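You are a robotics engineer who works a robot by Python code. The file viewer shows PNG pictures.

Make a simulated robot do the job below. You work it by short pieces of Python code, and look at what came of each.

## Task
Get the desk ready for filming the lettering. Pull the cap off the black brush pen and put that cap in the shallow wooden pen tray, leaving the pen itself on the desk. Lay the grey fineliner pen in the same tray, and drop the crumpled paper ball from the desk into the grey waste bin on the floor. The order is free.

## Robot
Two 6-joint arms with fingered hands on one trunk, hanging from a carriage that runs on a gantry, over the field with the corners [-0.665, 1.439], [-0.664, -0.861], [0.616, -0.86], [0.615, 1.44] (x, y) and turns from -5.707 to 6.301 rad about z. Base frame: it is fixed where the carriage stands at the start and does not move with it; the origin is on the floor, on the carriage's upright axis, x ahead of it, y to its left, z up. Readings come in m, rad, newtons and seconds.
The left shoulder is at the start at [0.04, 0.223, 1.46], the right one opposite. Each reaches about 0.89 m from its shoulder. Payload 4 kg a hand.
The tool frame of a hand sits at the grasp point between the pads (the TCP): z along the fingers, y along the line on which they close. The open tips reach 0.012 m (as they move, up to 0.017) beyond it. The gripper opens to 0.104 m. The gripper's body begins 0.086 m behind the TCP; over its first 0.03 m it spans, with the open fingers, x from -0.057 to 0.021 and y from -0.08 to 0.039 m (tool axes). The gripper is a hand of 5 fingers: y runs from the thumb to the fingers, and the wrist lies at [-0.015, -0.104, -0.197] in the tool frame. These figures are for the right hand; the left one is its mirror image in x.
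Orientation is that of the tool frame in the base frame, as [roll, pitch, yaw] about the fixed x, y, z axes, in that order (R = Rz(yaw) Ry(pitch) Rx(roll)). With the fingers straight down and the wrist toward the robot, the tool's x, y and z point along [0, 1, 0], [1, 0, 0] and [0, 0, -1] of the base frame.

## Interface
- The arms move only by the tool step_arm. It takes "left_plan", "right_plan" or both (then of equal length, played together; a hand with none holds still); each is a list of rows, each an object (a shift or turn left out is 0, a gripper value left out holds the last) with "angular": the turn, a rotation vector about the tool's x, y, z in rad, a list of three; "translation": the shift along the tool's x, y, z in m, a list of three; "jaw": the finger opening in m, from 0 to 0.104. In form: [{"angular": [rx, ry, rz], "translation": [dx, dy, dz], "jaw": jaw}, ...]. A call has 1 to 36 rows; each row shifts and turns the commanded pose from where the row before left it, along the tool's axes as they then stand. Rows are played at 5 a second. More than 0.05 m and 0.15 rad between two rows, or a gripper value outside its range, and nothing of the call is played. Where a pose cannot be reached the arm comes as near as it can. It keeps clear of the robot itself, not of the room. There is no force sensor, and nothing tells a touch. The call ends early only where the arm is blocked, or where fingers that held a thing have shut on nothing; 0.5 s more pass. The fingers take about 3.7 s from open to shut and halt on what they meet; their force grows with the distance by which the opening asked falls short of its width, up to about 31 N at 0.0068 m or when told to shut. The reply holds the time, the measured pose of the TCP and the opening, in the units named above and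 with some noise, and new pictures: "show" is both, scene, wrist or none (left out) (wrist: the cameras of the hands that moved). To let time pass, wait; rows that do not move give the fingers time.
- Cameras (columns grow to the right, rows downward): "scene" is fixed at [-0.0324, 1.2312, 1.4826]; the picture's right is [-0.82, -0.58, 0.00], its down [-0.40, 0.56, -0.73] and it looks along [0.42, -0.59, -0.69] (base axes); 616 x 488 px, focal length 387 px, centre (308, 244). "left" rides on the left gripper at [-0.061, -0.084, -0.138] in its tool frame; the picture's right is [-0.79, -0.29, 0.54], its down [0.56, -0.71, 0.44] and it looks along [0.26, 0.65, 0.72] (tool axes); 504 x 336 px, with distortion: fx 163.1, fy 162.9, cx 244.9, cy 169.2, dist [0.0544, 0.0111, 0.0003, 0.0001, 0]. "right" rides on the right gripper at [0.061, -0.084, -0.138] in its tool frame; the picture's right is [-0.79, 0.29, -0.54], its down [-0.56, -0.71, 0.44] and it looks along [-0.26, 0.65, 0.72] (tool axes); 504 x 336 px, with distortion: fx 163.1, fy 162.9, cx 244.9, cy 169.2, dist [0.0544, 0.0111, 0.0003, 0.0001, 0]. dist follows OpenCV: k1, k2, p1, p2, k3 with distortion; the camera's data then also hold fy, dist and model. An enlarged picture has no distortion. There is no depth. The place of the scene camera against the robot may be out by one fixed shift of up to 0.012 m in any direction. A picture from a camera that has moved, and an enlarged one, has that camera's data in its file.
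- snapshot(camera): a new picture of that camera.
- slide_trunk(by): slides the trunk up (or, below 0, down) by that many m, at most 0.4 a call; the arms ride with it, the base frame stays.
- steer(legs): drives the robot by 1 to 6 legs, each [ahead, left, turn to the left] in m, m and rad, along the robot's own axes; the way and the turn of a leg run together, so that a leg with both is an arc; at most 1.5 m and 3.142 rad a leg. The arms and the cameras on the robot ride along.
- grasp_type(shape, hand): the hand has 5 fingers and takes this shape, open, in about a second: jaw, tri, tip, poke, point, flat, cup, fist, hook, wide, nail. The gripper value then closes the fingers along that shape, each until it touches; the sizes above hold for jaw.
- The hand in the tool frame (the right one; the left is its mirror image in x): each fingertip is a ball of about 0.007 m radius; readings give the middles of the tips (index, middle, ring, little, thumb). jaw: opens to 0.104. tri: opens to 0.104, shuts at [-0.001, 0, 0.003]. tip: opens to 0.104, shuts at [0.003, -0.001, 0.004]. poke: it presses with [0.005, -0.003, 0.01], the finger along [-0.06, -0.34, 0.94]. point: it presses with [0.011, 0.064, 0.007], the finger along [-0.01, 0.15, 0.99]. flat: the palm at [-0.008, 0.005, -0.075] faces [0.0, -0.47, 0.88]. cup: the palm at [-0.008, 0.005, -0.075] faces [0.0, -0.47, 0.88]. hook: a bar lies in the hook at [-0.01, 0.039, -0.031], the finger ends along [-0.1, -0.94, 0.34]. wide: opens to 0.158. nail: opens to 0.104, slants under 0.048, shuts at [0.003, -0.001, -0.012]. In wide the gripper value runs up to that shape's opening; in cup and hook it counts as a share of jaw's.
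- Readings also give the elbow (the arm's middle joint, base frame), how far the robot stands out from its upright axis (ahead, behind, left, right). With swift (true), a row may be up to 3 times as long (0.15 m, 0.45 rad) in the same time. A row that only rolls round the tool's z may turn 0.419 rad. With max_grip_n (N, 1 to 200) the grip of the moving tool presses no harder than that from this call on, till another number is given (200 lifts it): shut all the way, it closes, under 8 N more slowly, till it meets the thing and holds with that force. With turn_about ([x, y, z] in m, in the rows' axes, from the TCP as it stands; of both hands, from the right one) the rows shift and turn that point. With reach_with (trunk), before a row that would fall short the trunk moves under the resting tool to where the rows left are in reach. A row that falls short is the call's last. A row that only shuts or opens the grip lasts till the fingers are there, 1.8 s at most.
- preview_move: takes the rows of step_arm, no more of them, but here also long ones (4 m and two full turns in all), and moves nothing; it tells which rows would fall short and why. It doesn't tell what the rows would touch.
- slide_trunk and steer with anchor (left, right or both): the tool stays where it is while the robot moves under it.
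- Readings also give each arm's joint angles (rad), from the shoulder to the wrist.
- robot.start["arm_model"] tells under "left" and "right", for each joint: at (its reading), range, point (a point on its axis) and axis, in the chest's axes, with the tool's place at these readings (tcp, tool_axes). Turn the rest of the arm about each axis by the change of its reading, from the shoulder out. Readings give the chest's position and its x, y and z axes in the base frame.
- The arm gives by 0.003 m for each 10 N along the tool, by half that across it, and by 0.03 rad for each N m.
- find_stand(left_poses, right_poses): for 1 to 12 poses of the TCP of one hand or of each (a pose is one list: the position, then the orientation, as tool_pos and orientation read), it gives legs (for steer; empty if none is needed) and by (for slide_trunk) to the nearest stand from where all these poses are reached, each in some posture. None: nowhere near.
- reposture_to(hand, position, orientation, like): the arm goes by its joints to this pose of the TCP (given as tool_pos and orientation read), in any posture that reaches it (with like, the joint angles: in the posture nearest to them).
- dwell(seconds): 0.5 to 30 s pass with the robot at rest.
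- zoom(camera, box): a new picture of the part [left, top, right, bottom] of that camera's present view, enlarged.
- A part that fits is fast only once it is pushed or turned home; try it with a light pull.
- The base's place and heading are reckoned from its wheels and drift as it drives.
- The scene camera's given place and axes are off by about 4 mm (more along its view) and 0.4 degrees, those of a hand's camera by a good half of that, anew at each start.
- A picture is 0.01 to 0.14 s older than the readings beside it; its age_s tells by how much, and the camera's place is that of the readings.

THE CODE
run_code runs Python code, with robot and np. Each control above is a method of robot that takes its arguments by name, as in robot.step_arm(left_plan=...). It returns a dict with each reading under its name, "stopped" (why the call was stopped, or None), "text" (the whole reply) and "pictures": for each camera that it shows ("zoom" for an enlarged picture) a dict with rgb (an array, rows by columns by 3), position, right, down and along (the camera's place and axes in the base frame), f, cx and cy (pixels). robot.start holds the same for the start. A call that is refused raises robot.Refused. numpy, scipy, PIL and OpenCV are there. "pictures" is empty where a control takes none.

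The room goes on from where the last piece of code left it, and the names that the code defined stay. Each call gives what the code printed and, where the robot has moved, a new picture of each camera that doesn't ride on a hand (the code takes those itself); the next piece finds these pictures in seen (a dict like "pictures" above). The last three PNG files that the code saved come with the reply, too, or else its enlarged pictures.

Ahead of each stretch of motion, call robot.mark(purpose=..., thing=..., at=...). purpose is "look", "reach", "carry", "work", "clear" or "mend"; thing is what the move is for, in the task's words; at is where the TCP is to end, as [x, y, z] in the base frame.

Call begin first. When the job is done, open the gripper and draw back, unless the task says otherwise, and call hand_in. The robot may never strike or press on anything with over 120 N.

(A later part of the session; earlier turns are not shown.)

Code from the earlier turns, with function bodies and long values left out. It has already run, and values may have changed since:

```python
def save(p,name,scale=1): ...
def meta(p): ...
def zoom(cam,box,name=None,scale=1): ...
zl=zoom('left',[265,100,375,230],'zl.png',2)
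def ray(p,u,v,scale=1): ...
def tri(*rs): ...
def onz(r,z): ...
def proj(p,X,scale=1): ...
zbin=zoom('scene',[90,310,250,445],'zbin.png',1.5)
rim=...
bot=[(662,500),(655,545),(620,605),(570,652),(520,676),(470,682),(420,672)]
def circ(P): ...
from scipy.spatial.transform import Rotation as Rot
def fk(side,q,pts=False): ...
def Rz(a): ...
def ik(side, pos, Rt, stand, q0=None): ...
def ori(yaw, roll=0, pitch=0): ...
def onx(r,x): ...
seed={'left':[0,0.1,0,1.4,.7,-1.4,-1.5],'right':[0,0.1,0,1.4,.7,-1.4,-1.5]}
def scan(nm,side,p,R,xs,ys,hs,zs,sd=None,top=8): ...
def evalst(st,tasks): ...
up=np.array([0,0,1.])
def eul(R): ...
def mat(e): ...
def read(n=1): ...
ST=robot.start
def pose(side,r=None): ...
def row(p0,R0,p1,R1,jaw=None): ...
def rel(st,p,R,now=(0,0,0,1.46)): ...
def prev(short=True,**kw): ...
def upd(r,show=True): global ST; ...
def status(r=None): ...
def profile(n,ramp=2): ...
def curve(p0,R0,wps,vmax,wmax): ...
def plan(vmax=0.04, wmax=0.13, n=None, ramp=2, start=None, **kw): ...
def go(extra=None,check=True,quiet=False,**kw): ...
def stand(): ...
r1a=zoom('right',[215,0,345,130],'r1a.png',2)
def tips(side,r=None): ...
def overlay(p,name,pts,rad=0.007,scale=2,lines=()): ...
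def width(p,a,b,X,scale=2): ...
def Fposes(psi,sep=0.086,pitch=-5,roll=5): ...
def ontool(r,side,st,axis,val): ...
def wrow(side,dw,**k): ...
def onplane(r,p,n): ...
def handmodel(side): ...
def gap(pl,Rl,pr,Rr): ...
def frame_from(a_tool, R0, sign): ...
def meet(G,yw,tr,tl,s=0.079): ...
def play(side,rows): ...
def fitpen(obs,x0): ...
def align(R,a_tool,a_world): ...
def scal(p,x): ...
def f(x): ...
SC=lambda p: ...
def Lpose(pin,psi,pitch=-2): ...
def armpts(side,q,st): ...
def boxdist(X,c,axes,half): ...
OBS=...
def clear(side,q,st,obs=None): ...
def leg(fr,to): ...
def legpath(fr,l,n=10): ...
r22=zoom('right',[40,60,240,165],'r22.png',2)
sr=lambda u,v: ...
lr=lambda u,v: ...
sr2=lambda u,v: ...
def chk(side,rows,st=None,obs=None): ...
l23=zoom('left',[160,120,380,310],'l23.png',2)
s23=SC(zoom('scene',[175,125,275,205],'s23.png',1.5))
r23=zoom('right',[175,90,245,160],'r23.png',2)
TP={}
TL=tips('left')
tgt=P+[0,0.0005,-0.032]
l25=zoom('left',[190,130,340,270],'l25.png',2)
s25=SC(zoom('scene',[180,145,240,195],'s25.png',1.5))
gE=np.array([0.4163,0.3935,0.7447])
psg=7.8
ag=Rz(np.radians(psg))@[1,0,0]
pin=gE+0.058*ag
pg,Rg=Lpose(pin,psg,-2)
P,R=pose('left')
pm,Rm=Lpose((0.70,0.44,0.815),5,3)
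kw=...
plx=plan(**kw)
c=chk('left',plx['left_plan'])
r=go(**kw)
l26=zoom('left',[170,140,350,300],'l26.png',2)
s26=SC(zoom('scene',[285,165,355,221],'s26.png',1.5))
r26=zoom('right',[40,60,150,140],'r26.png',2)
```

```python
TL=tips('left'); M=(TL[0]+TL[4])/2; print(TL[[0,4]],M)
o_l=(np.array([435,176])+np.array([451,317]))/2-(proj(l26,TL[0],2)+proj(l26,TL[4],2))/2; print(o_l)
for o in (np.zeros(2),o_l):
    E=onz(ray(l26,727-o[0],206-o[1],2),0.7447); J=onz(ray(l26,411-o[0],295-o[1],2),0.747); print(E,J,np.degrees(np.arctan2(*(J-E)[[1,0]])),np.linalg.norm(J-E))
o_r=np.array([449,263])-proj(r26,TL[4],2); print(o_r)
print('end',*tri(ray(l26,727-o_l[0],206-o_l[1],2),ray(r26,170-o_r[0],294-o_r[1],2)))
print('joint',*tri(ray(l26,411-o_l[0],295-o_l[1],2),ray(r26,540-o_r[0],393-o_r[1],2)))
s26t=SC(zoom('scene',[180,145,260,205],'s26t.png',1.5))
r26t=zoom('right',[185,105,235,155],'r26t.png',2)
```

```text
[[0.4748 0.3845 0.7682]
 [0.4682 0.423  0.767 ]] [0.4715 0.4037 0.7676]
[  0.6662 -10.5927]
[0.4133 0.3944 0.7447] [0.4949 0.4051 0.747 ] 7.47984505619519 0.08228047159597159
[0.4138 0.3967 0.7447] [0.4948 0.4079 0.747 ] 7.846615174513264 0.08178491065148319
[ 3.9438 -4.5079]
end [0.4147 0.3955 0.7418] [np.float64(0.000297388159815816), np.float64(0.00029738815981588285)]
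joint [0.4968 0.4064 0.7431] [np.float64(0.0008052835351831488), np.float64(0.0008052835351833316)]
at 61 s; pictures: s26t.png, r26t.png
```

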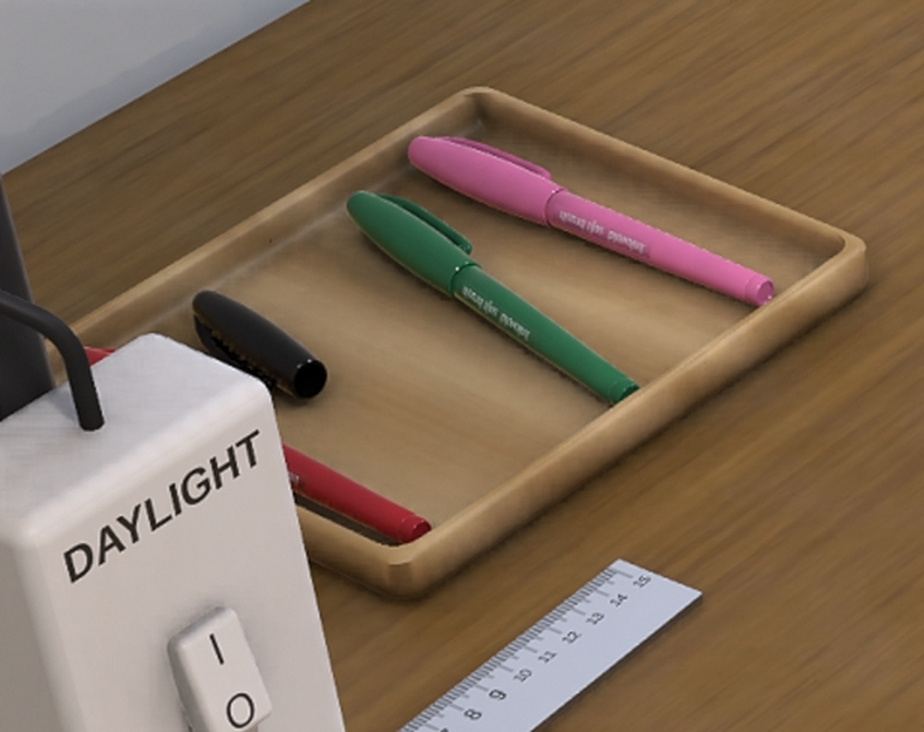

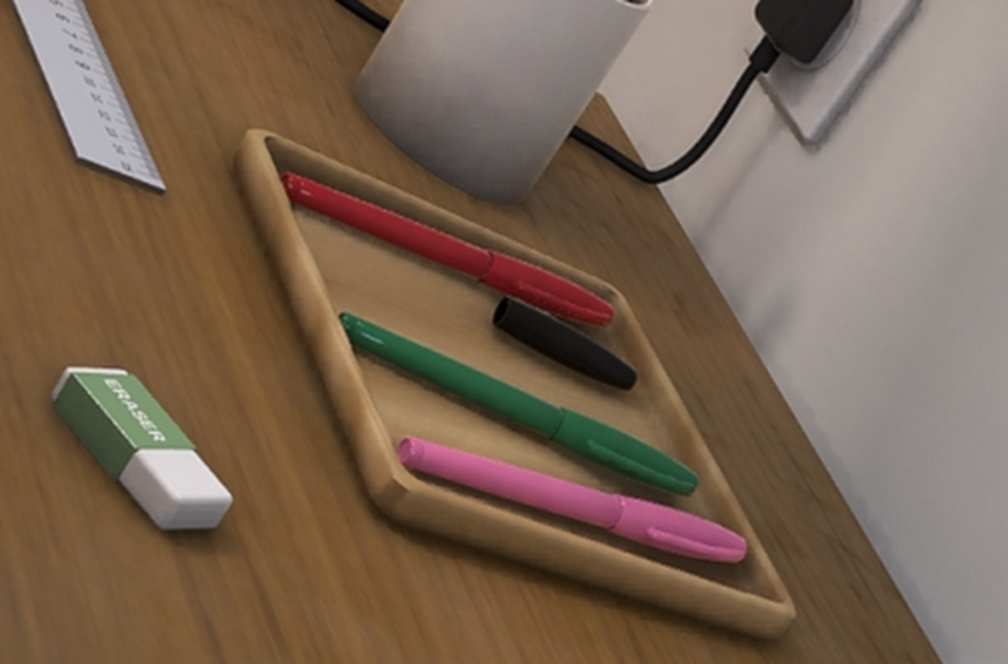

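```python
P,R=pose('left'); R2_=R@Rot.from_euler('x',0.8,degrees=True).as_matrix()
tgt=P+[0.0005,0,-0.0215]
r=go(left=[(tgt,R2_)],vmax=0.007,ramp=1); print(r['left_fingertips'][0],r['left_fingertips'][4],tips('left')[[0,4]])
r=upd(robot.step_arm(left_plan=[{'jaw':0.0}],max_grip_n=5)); print(r['left_fingertips'][0],r['left_fingertips'][4],tips('left')[[0,4]])
ST27=dict(ST)
l27=zoom('left',[170,140,350,300],'l27.png',2)
s27=SC(zoom('scene',[295,175,355,223],'s27.png',1.5))
r27=zoom('right',[40,60,150,140],'r27.png',2)
```

```text
t 62.7 stopped: None base [0.2632, 0.2026, -0.276] chest [0.2652, 0.1994, 1.299]
  left [0.4786, 0.4044, 0.735] [3.116, 0.002, 0.411] w 0.0223 q [-0.909, 0.4, 0.0, 2.208, 0.806, -0.78, -0.935]
  right [0.5771, -0.0467, 0.9609] [2.759, 0.0, 2.515] w 0.0216 q [-0.126, 0.417, 0.0, 2.381, 1.232, -1.403, -0.682]
[-0.0083, 0.0183, -0.0121] [-0.0008, -0.0184, -0.0135] [[0.4782 0.3846 0.7476]
 [0.4704 0.4213 0.748 ]]
t 64.2 stopped: None base [0.2632, 0.2026, -0.276] chest [0.2652, 0.1994, 1.2989]
  left [0.4787, 0.4043, 0.7351] [3.116, 0.002, 0.411] w 0.0063 q [-0.911, 0.4, 0.0, 2.208, 0.806, -0.78, -0.935]
  right [0.577, -0.0468, 0.9609] [2.759, 0.0, 2.515] w 0.0216 q [-0.126, 0.417, 0.0, 2.381, 1.232, -1.403, -0.682]
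[-0.0069, 0.0071, -0.0119] [-0.0016, -0.0133, -0.0137] [[0.4751 0.3953 0.7472]
 [0.4718 0.4162 0.7485]]
at 64 s; pictures: scene, l27.png, s27.png, r27.png
```

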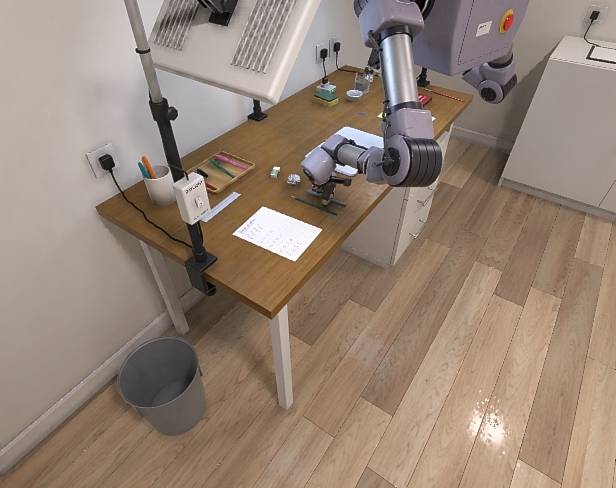

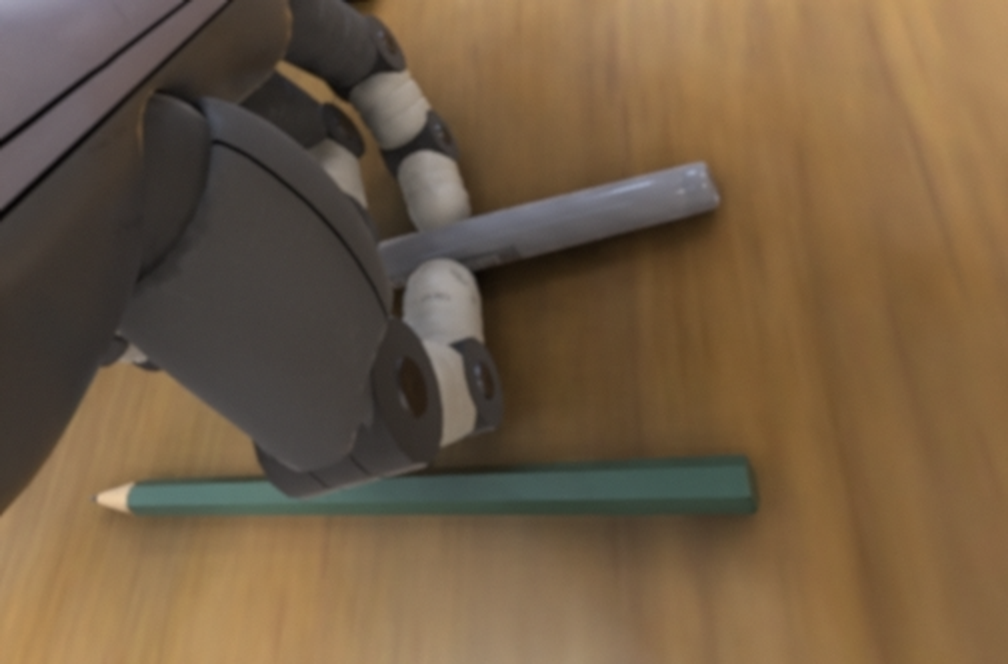

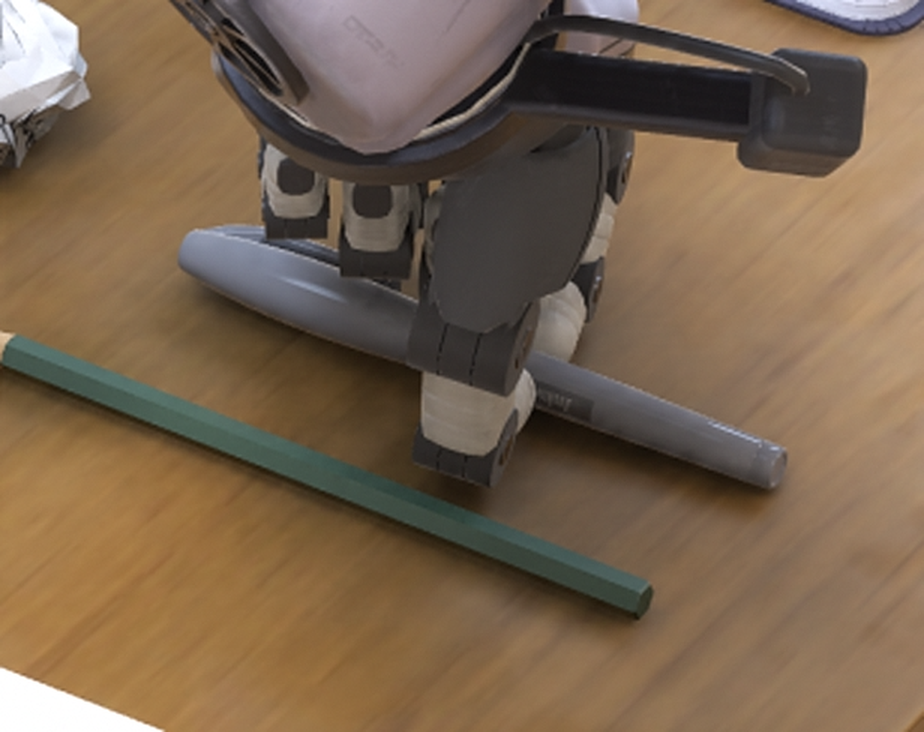

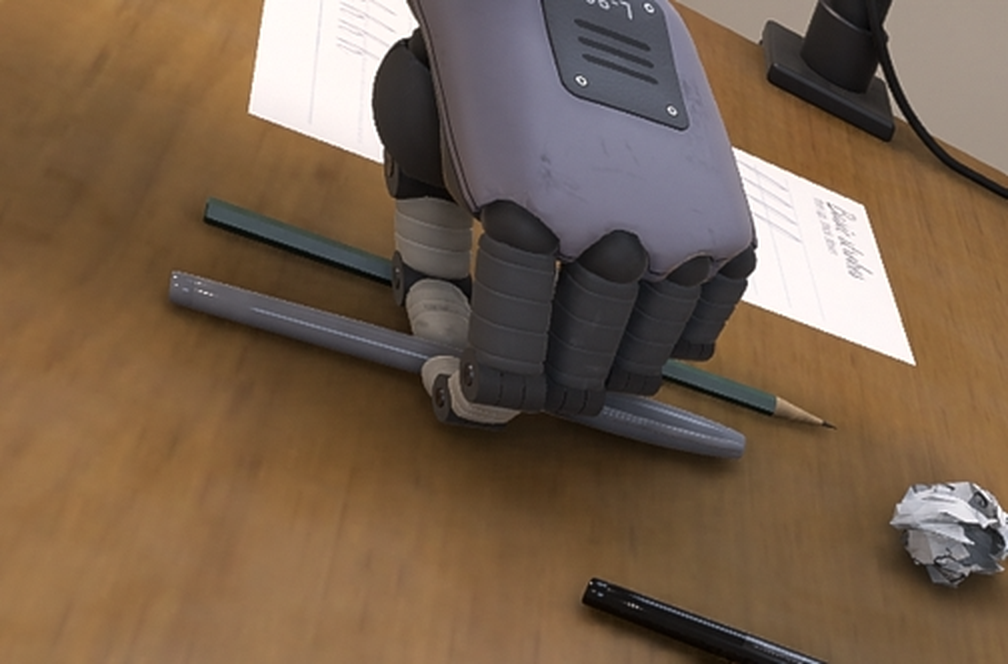

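```python
oL=np.array([-0.004,-0.002,-0.0115])
P,R=pose('left')
pt,Rt=Lpose((0.854,0.514,0.7535),-10,1)
pm,Rm=Lpose((0.69,0.44,0.815),0,0)
robot.mark(purpose='carry',thing='grey fineliner pen',at=pt.tolist())
kw=dict(left=[(P+[0,0,0.024],R,0.008),(P+[0.03,0.003,0.058],R,0.02),(pm,Rm),(pt+[-0.008,-0.003,0.045],Rt),(pt+0.026*up,Rt,0.012)],vmax=0.033,wmax=0.08)
plx=plan(**kw); c=chk('left',plx['left_plan']); print(min(c),min(x[3] for x in c),len(c))
qf=ik('left',pt,Rt,stand(),seed['left']); print(qf[:2],clear('left',qf[0],stand()))
t=prev(left=[w[:2] for w in kw['left']]+[(pt+[.003,0,-.003],Rt)])['text']
assert min(c)[0]>0.01 and 'fall short' not in t
r=go(**kw); print(r['left_fingertips'][0],r['left_fingertips'][4])
l28=zoom('left',[160,120,380,310],'l28.png',2)
s28=SC(zoom('scene',[175,130,265,202],'s28.png',1.5))
r28=zoom('right',[175,90,245,160],'r28.png',2)
```

```text
(0.04, 'panel', 4, 0.31) 0.15 20
(array([ 0.4898,  0.5428,  0.    ,  0.8351,  1.1157, -1.4266, -1.6431]), np.float64(1.8704154889105963e-10)) (0.026, 'cup', 8)
every row is in reach
t 68.8 stopped: None base [0.2632, 0.2026, -0.276] chest [0.2652, 0.1994, 1.2989]
  left [0.8581, 0.5128, 0.767] [-3.117, -0.002, 0.107] w 0.0058 q [0.422, 0.578, 0.0, 1.011, 1.145, -1.466, -1.531]
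  right [0.5771, -0.0468, 0.9609] [2.759, 0.0, 2.515] w 0.0216 q [-0.126, 0.417, 0.0, 2.381, 1.232, -1.403, -0.682]
[-0.0069, 0.0071, -0.0119] [-0.0016, -0.0133, -0.0137]
at 69 s; pictures: scene, l28.png, s28.png, r28.png
```

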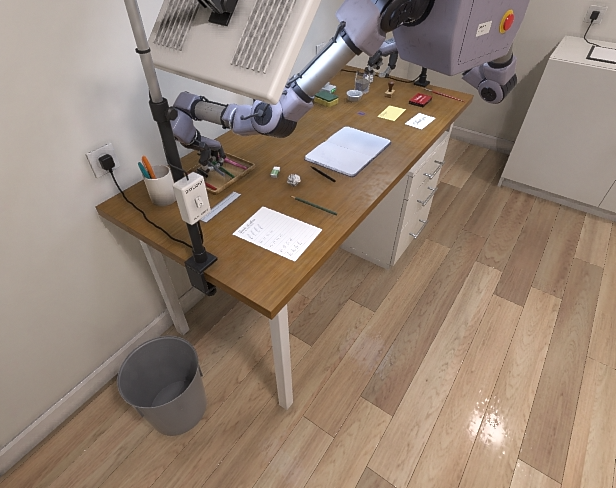

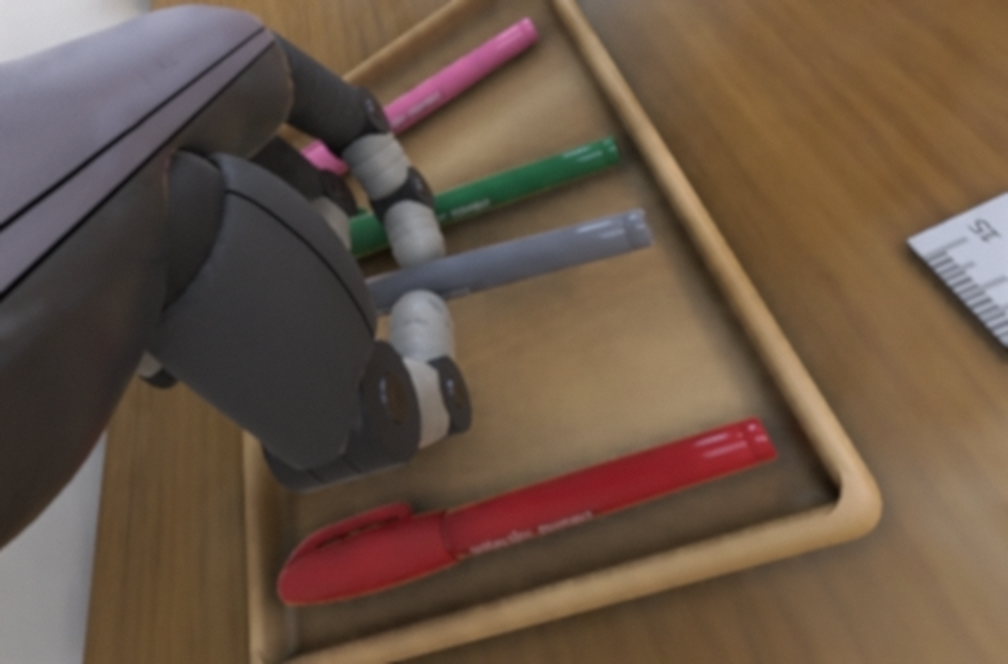

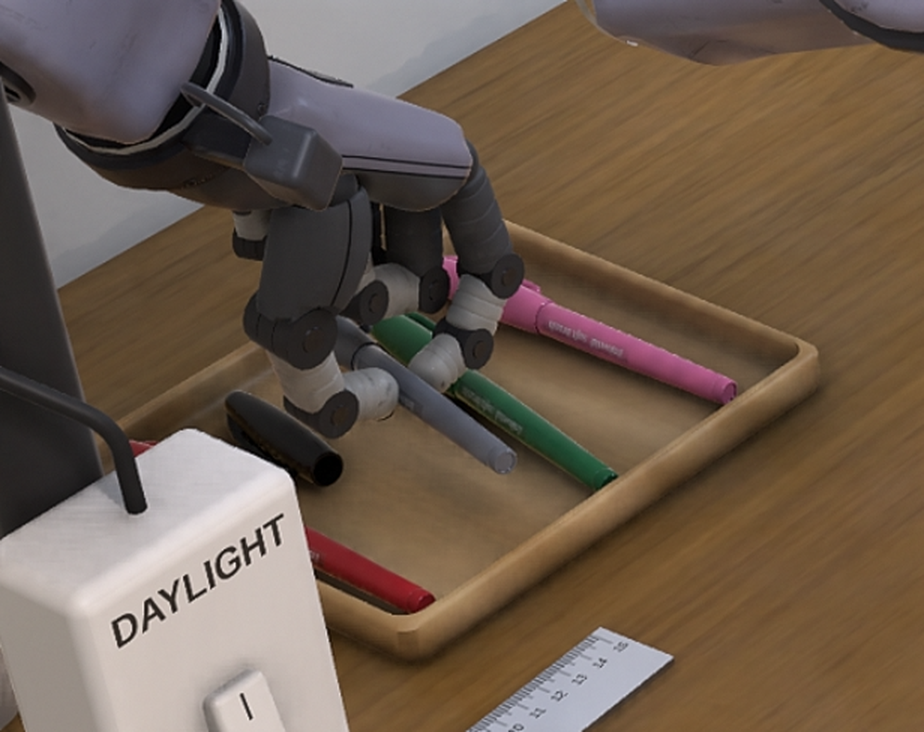

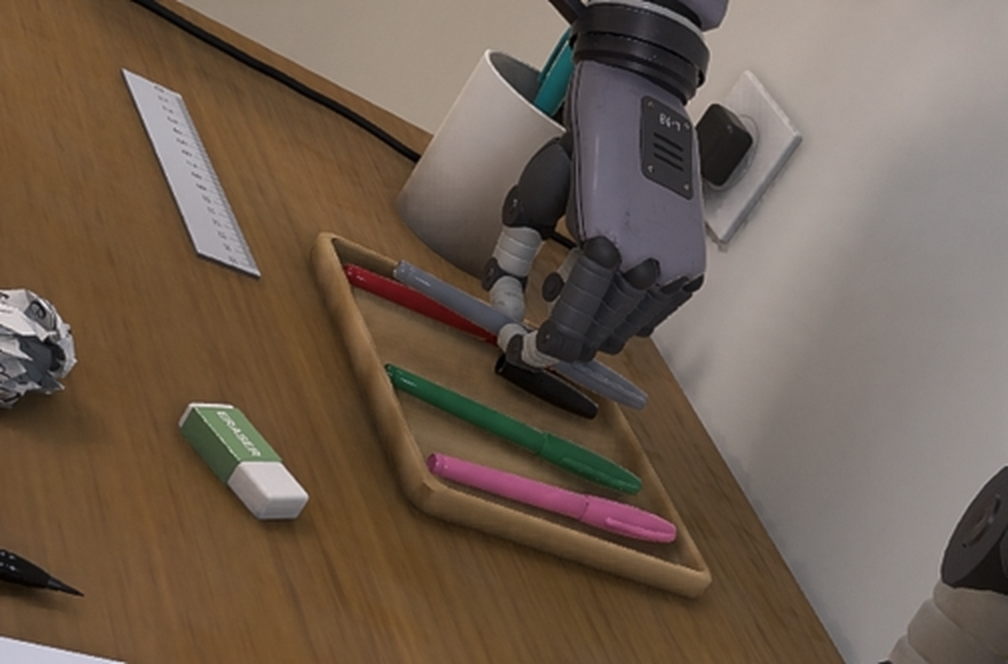

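```python
for n,a,b,c in [('green end',(617,149),(608,480),(389,374)),('red end',(767,437),(426,603),(349,272)),('grey end',(648,226),(507,462),(398,269)),('pink end',(534,26),(731,392),(432,462))]:
    X,e=tri(ray(l28,*a,2),ray(s28,*b,1.5),ray(r28,*c,2)); print(n,X,np.round(e,4), 'L+S',tri(ray(l28,*a,2),ray(s28,*b,1.5))[0])
E,aP,res=fitpen([(0,ray(l28,648,226,2)),(0,ray(s28,507,462,1.5)),(0,ray(r28,398,269,2)),(.082,ray(s28,360,353,1.5)),(.1402,ray(r28,646,402,2))],[.8,.52,.78,0,0])
print(E,aP,res,E+.1402*aP)
print('green cap r',onz(ray(r28,640,486,2),.7525),'pink cap r',onz(ray(r28,676,535,2),.7525),'red cap r',onz(ray(r23,580,367,2),.7525),'grey cap r',onz(ray(r28,646,402,2),.780))
print('red cap l',onz(ray(l28,283,588,2),.7525),'far foot',onz(ray(l28,297,640,2),.744),'far rim',onz(ray(l28,272,650,2),.757),'near rim',onz(ray(l28,838,480,2),.757),onz(ray(l28,712,270,2),.757))
print(tips('left')[[0,4]])
```

```text
green end [0.7949 0.4838 0.7487] [0.0029 0.0022 0.0018] L+S [0.7919 0.4883 0.7542]
red end [0.7963 0.5679 0.7491] [0.0026 0.0013 0.002 ] L+S [0.794  0.5698 0.7527]
grey end [0.795  0.5254 0.779 ] [0.0018 0.0014 0.0012] L+S [0.7932 0.5278 0.7825]
pink end [0.7981 0.4199 0.7487] [0.0015 0.0012 0.0009] L+S [0.7965 0.4231 0.7516]
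[0.7955 0.5254 0.7794] [ 0.9779 -0.209   0.0048] [0.0023 0.0008 0.0014 0.003  0.0015] [0.9326 0.4961 0.7801]
green cap r [0.93   0.4576 0.7525] pink cap r [0.9377 0.4225 0.7525] red cap r [0.9336 0.5616 0.7525] grey cap r [0.9299 0.4931 0.78  ]
red cap l [0.9351 0.5671 0.7525] far foot [0.939  0.5799 0.744 ] far rim [0.9364 0.581  0.757 ] near rim [0.786  0.5807 0.757 ] [0.7863 0.5335 0.757 ]
[[0.852  0.5047 0.7787]
 [0.8551 0.5255 0.781 ]]
at 69 s; pictures: none, as the robot has not moved
```

```python
P,R=pose('left'); tgt=P+[-0.001,0.002,-0.0262]
r=go(left=[(tgt,R)],vmax=0.007,ramp=1); print(tips('left')[[0,4]])
robot.mark(purpose='clear',thing='grey fineliner pen',at=(tgt+0.06*up).tolist())
r=upd(robot.step_arm(left_plan=[{'jaw':0.017},{}])); print(r['left_fingertips'][0],r['left_fingertips'][4])
l29=zoom('left',[160,120,380,310],'l29.png',2)
s29=SC(zoom('scene',[175,130,265,202],'s29.png',1.5))
r29=zoom('right',[175,90,245,160],'r29.png',2)
```

```text
t 70.4 stopped: None base [0.2632, 0.2026, -0.276] chest [0.2651, 0.1994, 1.2989]
  left [0.856, 0.5139, 0.7426] [-3.117, -0.002, 0.107] w 0.0058 q [0.478, 0.545, 0.0, 0.855, 1.114, -1.422, -1.632]
  right [0.577, -0.0468, 0.9608] [2.759, 0.0, 2.515] w 0.0216 q [-0.126, 0.417, 0.0, 2.381, 1.232, -1.403, -0.682]
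[[0.8499 0.5058 0.7543]
 [0.853  0.5266 0.7566]]
t 72.1 stopped: None base [0.2632, 0.2026, -0.276] chest [0.2652, 0.1994, 1.2989]
  left [0.8561, 0.5139, 0.7426] [-3.117, -0.002, 0.107] w 0.0172 q [0.478, 0.545, 0.0, 0.855, 1.114, -1.422, -1.63]
  right [0.577, -0.0468, 0.9608] [2.759, 0.0, 2.515] w 0.0216 q [-0.126, 0.417, 0.0, 2.381, 1.232, -1.403, -0.682]
[-0.0068, 0.0153, -0.0122] [-0.0018, -0.0161, -0.0134]
at 72 s; pictures: scene, l29.png, s29.png, r29.png
```

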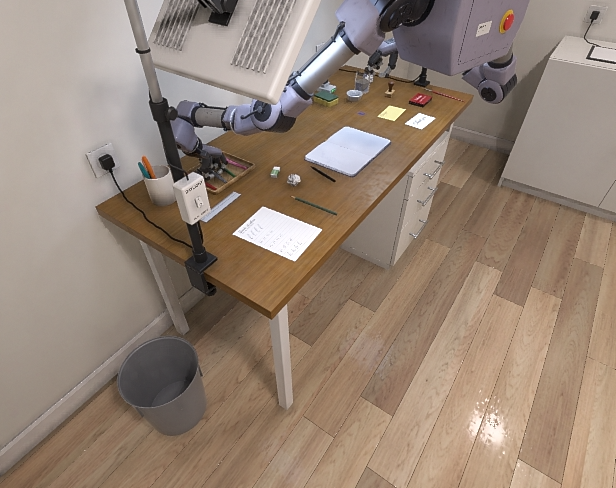

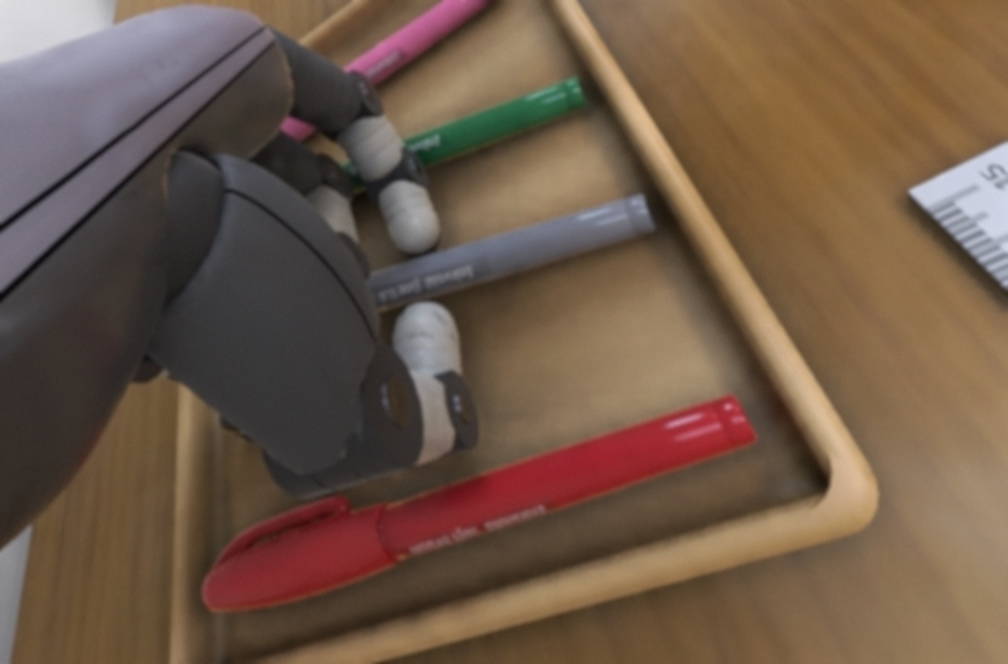

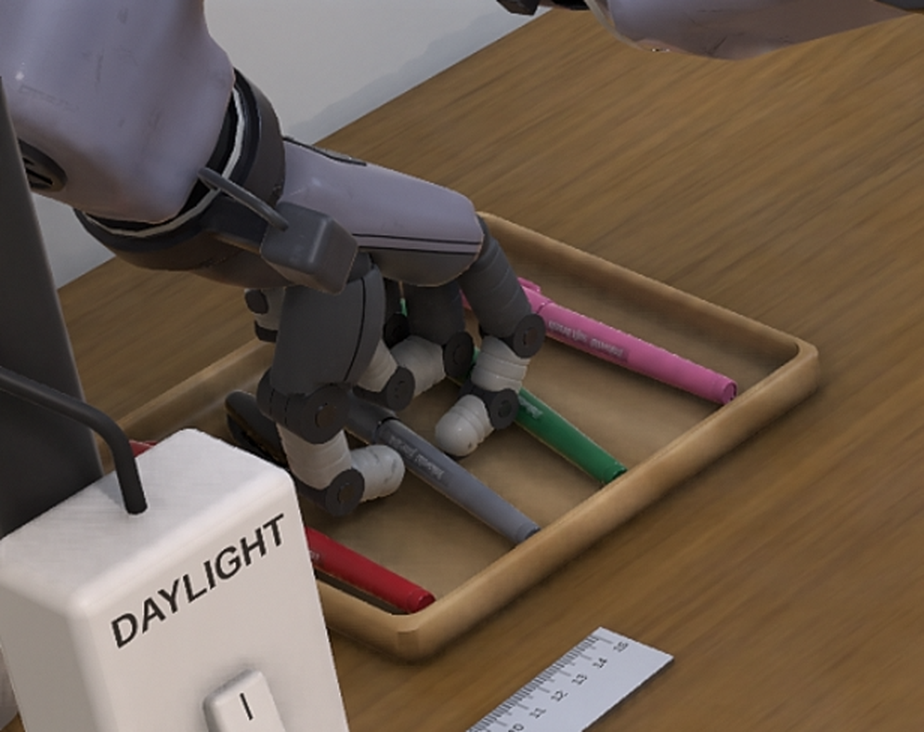

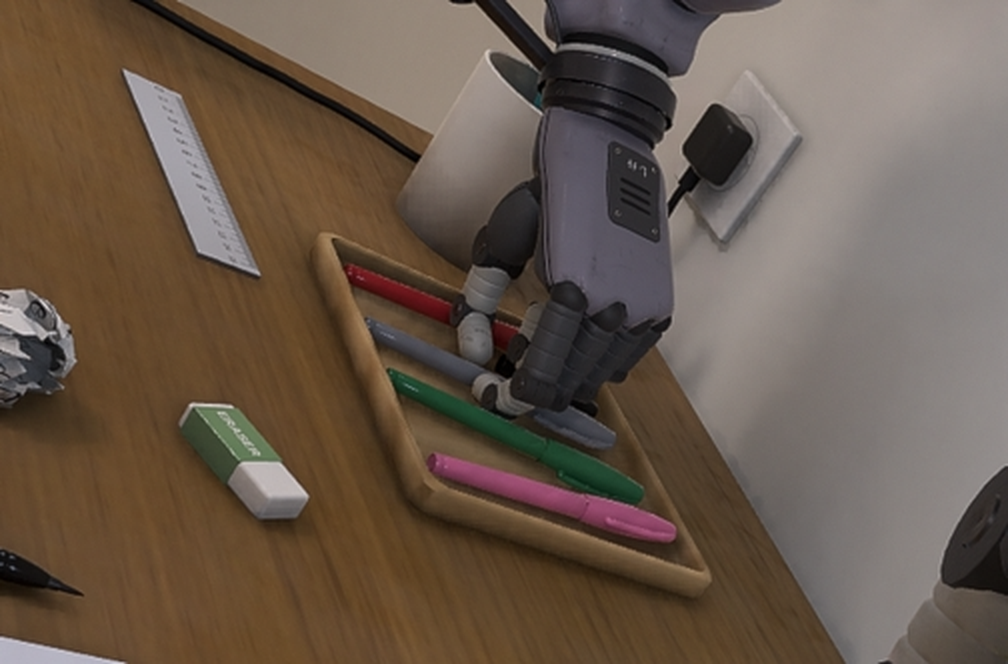

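```python
bc,e=tri(ray(s26,122,199,1.5),ray(zl,376,245,2),ray(r22,558,404,2),ray(r1a,524,401,2)); print(bc,e,'width',width(s26,(35,200),(210,200),bc,1.5),width(s26,(120,117),(120,284),bc,1.5),width(r22,(517,404),(600,404),bc,2))
Rb=ori(-45); oT=np.array([0.0008,0,0.0035]); pb=np.array([bc[0],bc[1],0.7545])-Rb@oT
P,R=pose('left')
kw=dict(left=[(P+[0,0,0.022],R,0.011),(P+[-0.03,-0.012,0.06],R),(pb+[0.01,0.004,0.058],Rb)],vmax=0.04,wmax=0.1)
plx=plan(**kw); c=chk('left',plx['left_plan']); print(min(c),min(x[3] for x in c),len(c))
for w,(p_,_) in zip(plx['left_plan'],play('left',plx['left_plan'])):
    if p_[2]>0.80: w['jaw']=0.08
qf=ik('left',pb,Rb,stand(),seed['left']); print(qf[:3],clear('left',qf[0],stand()))
assert min(c)[0]>0.02 and 'fall short' not in robot.preview_move(**plx)['text']
robot.mark(purpose='reach',thing='crumpled paper ball',at=pb.tolist())
upd(robot.step_arm(**plx),False)
r=upd(robot.grasp_type(shape='tri',hand='left')); print(r['left_fingertips'])
l30=zoom('left',[190,130,370,290],'l30.png',2)
s30=SC(zoom('scene',[180,120,320,220],'s30.png',1.5))
r30=zoom('right',[120,80,240,165],'r30.png',2)
```

```text
[0.619  0.3894 0.7532] [np.float64(0.00024833079866264714), np.float64(0.001509986435925282), np.float64(0.0007651881028199114), np.float64(0.00098416130164367)] width 0.043973958357698115 0.04143464527559828 0.04344143335162433
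(0.028, 'cup', 8, 0.58) 0.21 13
(array([-0.5718,  0.3042,  0.    ,  2.1429,  0.5056, -0.9478, -0.4249]), np.float64(1.230017693729513e-15), np.float64(0.37039126525606525)) (0.053, 'panel', 0)
t 76.1 stopped: None base [0.2632, 0.2026, -0.276] chest [0.2652, 0.1994, 1.2989]
  left [0.6289, 0.3934, 0.8153] [3.139, 0.004, 0.784] w 0.1003 q [-0.583, 0.442, 0.0, 2.297, 0.524, -1.03, -0.251]
  right [0.577, -0.0468, 0.9608] [2.759, 0.0, 2.515] w 0.0216 q [-0.126, 0.417, 0.0, 2.381, 1.232, -1.403, -0.682]
[[-0.0104, 0.0557, 0.0043], [0.0093, 0.0537, 0.0034], [0.0263, -0.0064, -0.0556], [0.042, -0.0103, -0.0618], [0.0, -0.0602, 0.0025]]
at 76 s; pictures: scene, l30.png, s30.png, r30.png
```

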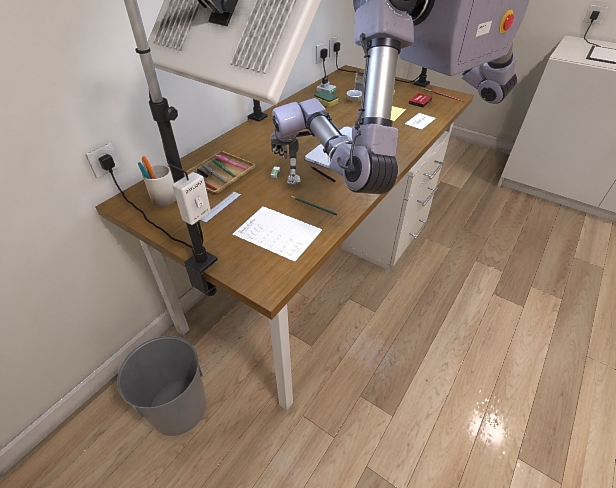

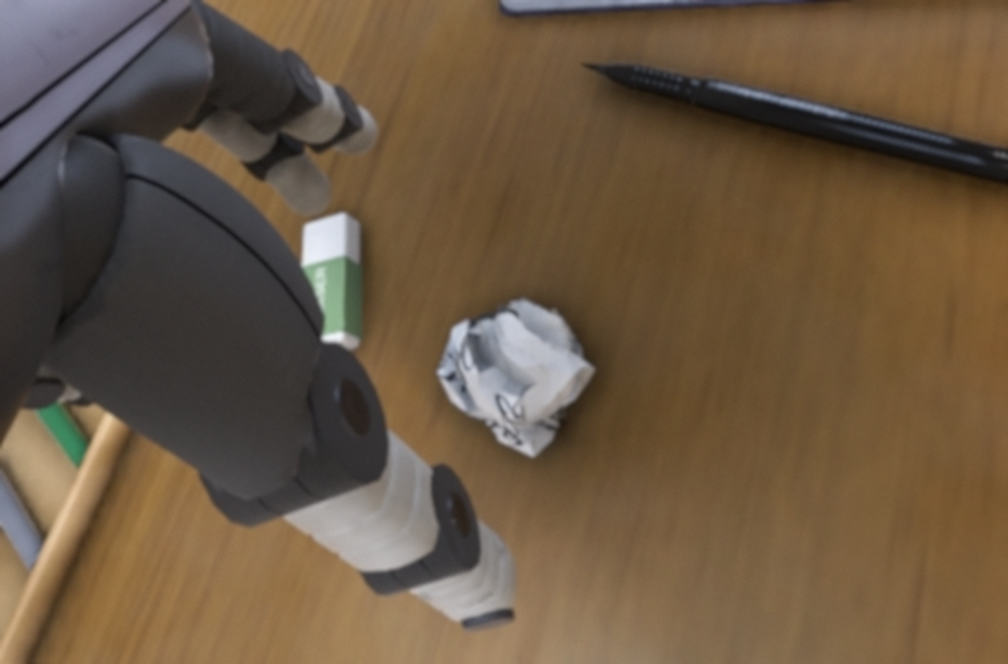

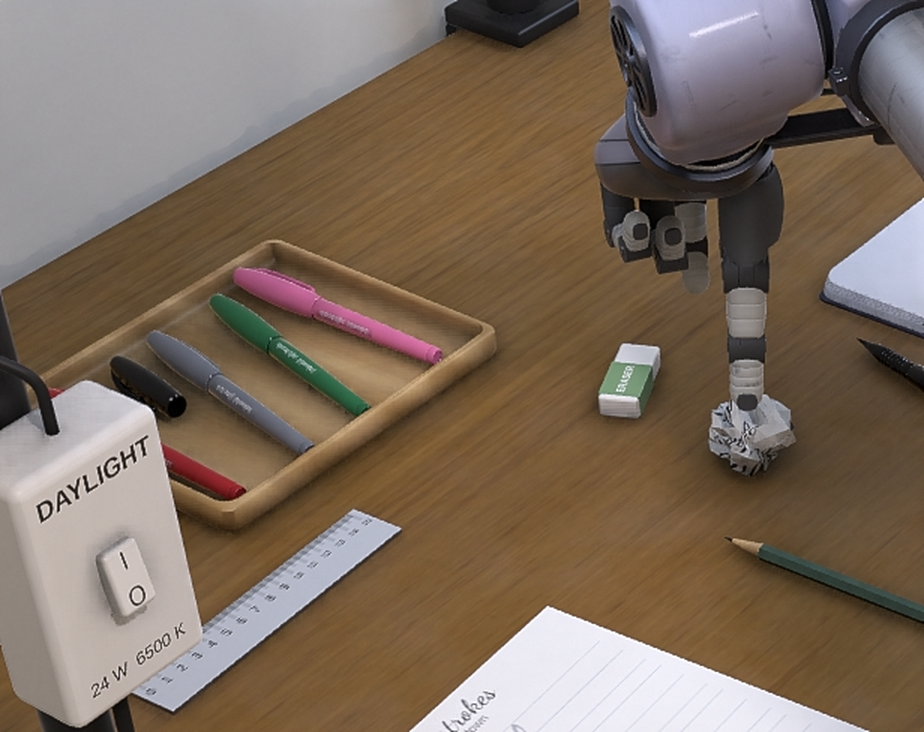

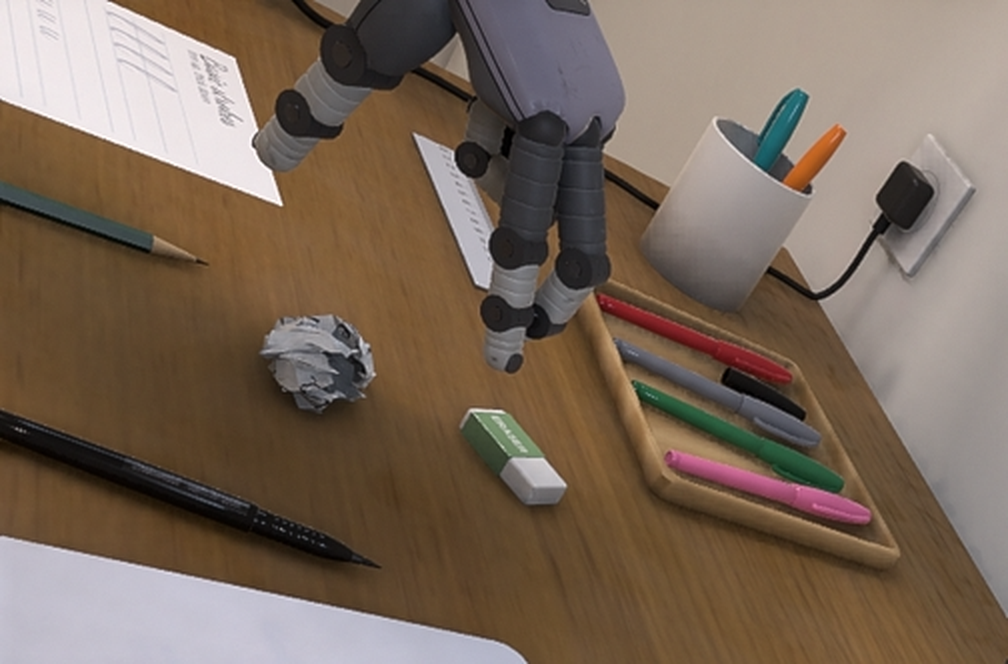

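```python
b2,e=tri(ray(l30,516,372,2),ray(r30,318,361,2),ray(s26,122,199,1.5)); print(b2,e,onz(ray(l30,516,372,2),0.755))
pb=np.array([b2[0],b2[1],0.7515])-Rb@oT
r=go(left=[(pb+0.022*up,Rb,0.011),(pb,Rb,0.008)],left_jaw=0.066,ramp=1); print(tips('left')[[0,1,4]])
r=upd(robot.step_arm(left_plan=[{'jaw':0.0}],max_grip_n=5)); print(r['left_fingertips'])
l31=zoom('left',[190,130,370,290],'l31.png',2)
r31=zoom('right',[120,90,200,155],'r31.png',2)
```

```text
[0.6185 0.3904 0.7538] [np.float64(0.0011578259299766217), np.float64(0.0009754235962190584), np.float64(0.00042264717484270933)] [0.6168 0.3911 0.755 ]
t 78.2 stopped: None base [0.2632, 0.2026, -0.276] chest [0.2651, 0.1993, 1.2989]
  left [0.6177, 0.3897, 0.7554] [3.138, -0.003, 0.785] w 0.0673 q [-0.572, 0.304, 0.0, 2.133, 0.508, -0.934, -0.435]
  right [0.577, -0.0468, 0.9608] [2.759, 0.0, 2.515] w 0.0216 q [-0.126, 0.417, 0.0, 2.381, 1.232, -1.403, -0.682]
[[0.6393 0.3553 0.7514]
 [0.6528 0.3686 0.7514]
 [0.5885 0.4188 0.7522]]
t 80.3 stopped: None base [0.2632, 0.2026, -0.276] chest [0.2652, 0.1994, 1.2989]
  left [0.6177, 0.3899, 0.7555] [3.138, -0.003, 0.785] w 0.0288 q [-0.572, 0.304, 0.0, 2.133, 0.508, -0.934, -0.435]
  right [0.577, -0.0468, 0.9608] [2.759, 0.0, 2.515] w 0.0216 q [-0.126, 0.417, 0.0, 2.381, 1.232, -1.403, -0.682]
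[[-0.0068, 0.0192, 0.0043], [0.0104, 0.0196, 0.004], [0.0257, -0.0069, -0.0589], [0.0422, -0.01, -0.0644], [0.0, -0.0258, 0.0027]]
at 80 s; pictures: scene, l31.png, r31.png
```

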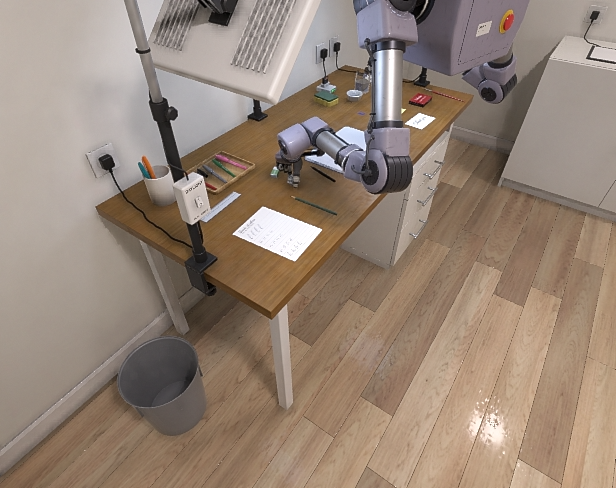

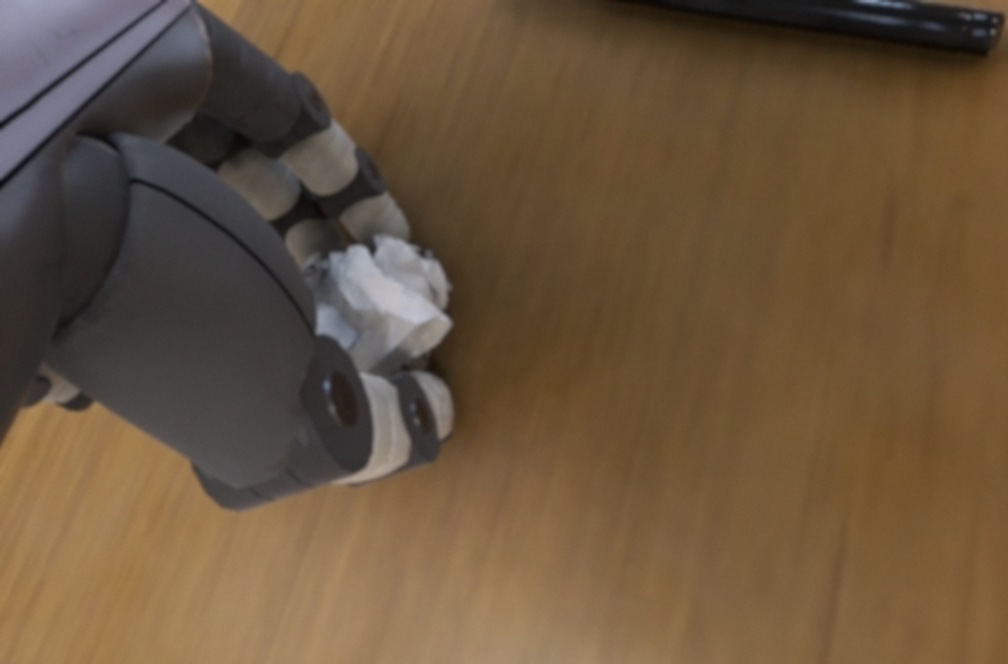

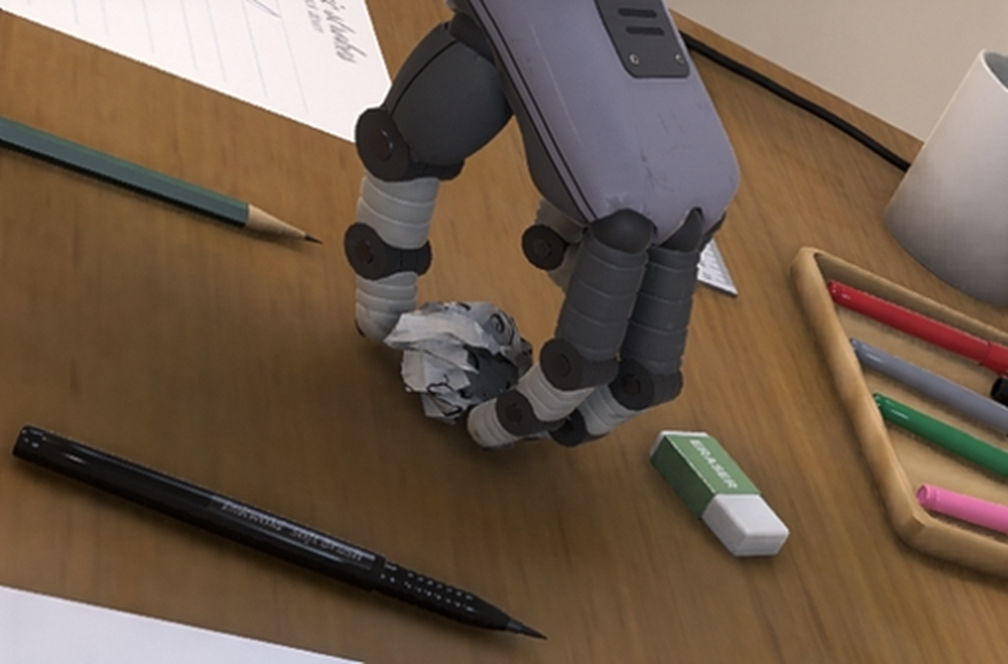

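```python
zb2=SC(zbin)
cbot=circ([onz(ray(zb2,*q,1.5),0) for q in bot]); print(cbot)
for h in (.28,.29,.30): print(h,circ([onz(ray(zb2,*q,1.5),h) for q in rim]))
OB3=dict(OBS)
OB3['desk']=(np.array([.705,.087,.37]),np.eye(3),np.array([.352,.753,.37]))
OB3['clamp']=(np.array([.612,.83,.69]),np.eye(3),np.array([.04,.035,.09]))
ca=np.array([[.87,.49,0],[-.49,.87,0],[0,0,1]]).T
OB3['seat']=(np.array([-.05,1.21,.26]),ca,np.array([.27,.26,.26])); OB3['back']=(np.array([-.16,1.40,.8]),ca,np.array([.27,.08,.3]))
now=stand(); P,R=pose('left')
plift=P+[-0.005,0,0.085]; ql=ik('left',plift,R,now,ST['left_joint angles']); print('lift',ql[:3]); ql=ql[0]; qr=ST['right_joint angles']
W=(0.13,0.33,np.radians(-14),now[3]); C=(0.14,0.86,np.radians(-14),now[3]); C2=(*C[:3],1.15)
legs=[leg(now,W),leg(W,C)]; print(legs)
for s in legpath(now,legs[0],4)+legpath(W,legs[1],10)+[(*C[:3],1.22),C2]:
    print(np.round(s,2),clear('left',ql,s,OB3),clear('right',qr,s,OB3))
pd=np.array([cbot[0][0],cbot[0][1],0.50]); Rd=ori(-18)
q=ik('left',pd,Rd,C2,[.3,0,0,.8,0,-.3,0]); print(q[:3],clear('left',q[0],C2,OB3))
```

```text
(array([0.7516, 0.9936, 0.1061]), np.float64(0.0009697894086371506))
0.28 (array([0.7571, 0.9917, 0.1301]), np.float64(0.0015493422319913797))
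0.29 (array([0.7505, 0.9937, 0.129 ]), np.float64(0.0015364278872604942))
0.3 (array([0.744 , 0.9958, 0.128 ]), np.float64(0.0015235135426739654))
lift (array([-0.6484,  0.4675,  0.    ,  2.4016,  0.481 , -1.0487, -0.1875]), np.float64(1.2101025479183757e-10), np.float64(0.11169326544497915))
[[-0.16448271919003407, 0.09102080397401201, 0.03663205516390433], [-0.11851564740506391, 0.5166759538822748, 0.0]]
[ 0.27  0.2  -0.28  1.3 ] (0.053, 'panel', 0) (0.208, 'cam', 0)
[ 0.23  0.23 -0.27  1.3 ] (0.042, 'panel', 0) (0.209, 'desk', 31)
[ 0.2   0.27 -0.26  1.3 ] (0.048, 'panel', 0) (0.209, 'desk', 31)
[ 0.16  0.3  -0.25  1.3 ] (0.068, 'panel', 0) (0.209, 'desk', 31)
[ 0.13  0.33 -0.24  1.3 ] (0.096, 'panel', 0) (0.209, 'desk', 31)
[ 0.13  0.33 -0.24  1.3 ] (0.096, 'panel', 0) (0.209, 'desk', 31)
[ 0.13  0.38 -0.24  1.3 ] (0.07, 'panel', 7) (0.209, 'desk', 31)
[ 0.13  0.44 -0.24  1.3 ] (0.063, 'panel', 7) (0.209, 'desk', 31)
[ 0.13  0.49 -0.24  1.3 ] (0.053, 'switch', 26) (0.209, 'desk', 31)
[ 0.13  0.54 -0.24  1.3 ] (0.021, 'switch', 26) (0.209, 'desk', 31)
[ 0.14  0.6  -0.24  1.3 ] (0.02, 'switch', 26) (0.209, 'desk', 31)
[ 0.14  0.65 -0.24  1.3 ] (0.022, 'switch', 21) (0.209, 'desk', 31)
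[ 0.14  0.7  -0.24  1.3 ] (0.034, 'switch', 10) (0.204, 'panel', 0)
[ 0.14  0.75 -0.24  1.3 ] (0.068, 'switch', 10) (0.195, 'panel', 0)
[ 0.14  0.81 -0.24  1.3 ] (0.115, 'switch', 10) (0.173, 'panel', 9)
[ 0.14  0.86 -0.24  1.3 ] (0.099, 'back', 4) (0.128, 'switch', 10)
[ 0.14  0.86 -0.24  1.22] (0.099, 'back', 4) (0.128, 'switch', 10)
[ 0.14  0.86 -0.24  1.15] (0.099, 'back', 4) (0.06, 'desk', 31)
(array([ 0.3297,  0.0259,  0.    ,  0.9012,  0.1204, -0.5891, -0.148 ]), np.float64(6.882912741664811e-11), np.float64(0.4273543100083163)) (0.065, 'clamp', 36)
at 80 s; pictures: none, as the robot has not moved
```

```python
W=(0.115,0.33,np.radians(-2),now[3]); C=(0.14,0.865,np.radians(-14),now[3]); C2=(*C[:3],1.15)
legs=[leg(now,W),leg(W,C)]; print(legs)
cs=[min(clear('left',ql,s,OB3),clear('right',qr,s,OB3)) for s in legpath(now,legs[0],6)+legpath(W,legs[1],14)]; print(cs)
pd=np.array([0.752,0.996,0.50])
robot.mark(purpose='carry',thing='crumpled paper ball',at=pd.tolist())
r=go(left=[(plift,R)],vmax=0.02,ramp=2)
l32=zoom('left',[190,130,370,290],'l32.png',2)
```

```text
[[-0.1692988942521292, 0.10561625273069773, 0.2460715654032239], [-0.04979186222072713, 0.534248657728461, -0.20943951023931956]]
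[(0.053, 'panel', 0), (0.043, 'panel', 0), (0.048, 'panel', 0), (0.065, 'panel', 0), (0.09, 'panel', 0), (0.087, 'panel', 7), (0.091, 'panel', 7), (0.091, 'panel', 7), (0.082, 'panel', 7), (0.081, 'panel', 7), (0.088, 'panel', 7), (0.083, 'switch', 26), (0.076, 'switch', 21), (0.072, 'switch', 21), (0.066, 'switch', 21), (0.067, 'switch', 21), (0.065, 'switch', 10), (0.073, 'switch', 10), (0.091, 'switch', 10), (0.115, 'switch', 10), (0.123, 'back', 4), (0.095, 'back', 4)]
t 82.0 stopped: None base [0.2632, 0.2026, -0.276] chest [0.2652, 0.1994, 1.2989]
  left [0.6141, 0.3884, 0.8421] [3.139, -0.003, 0.785] w 0.0273 q [-0.637, 0.456, 0.0, 2.402, 0.48, -1.065, -0.195]
  right [0.5771, -0.0468, 0.9608] [2.759, 0.0, 2.515] w 0.0216 q [-0.126, 0.419, 0.0, 2.381, 1.232, -1.403, -0.682]
at 82 s; pictures: scene, l32.png
```

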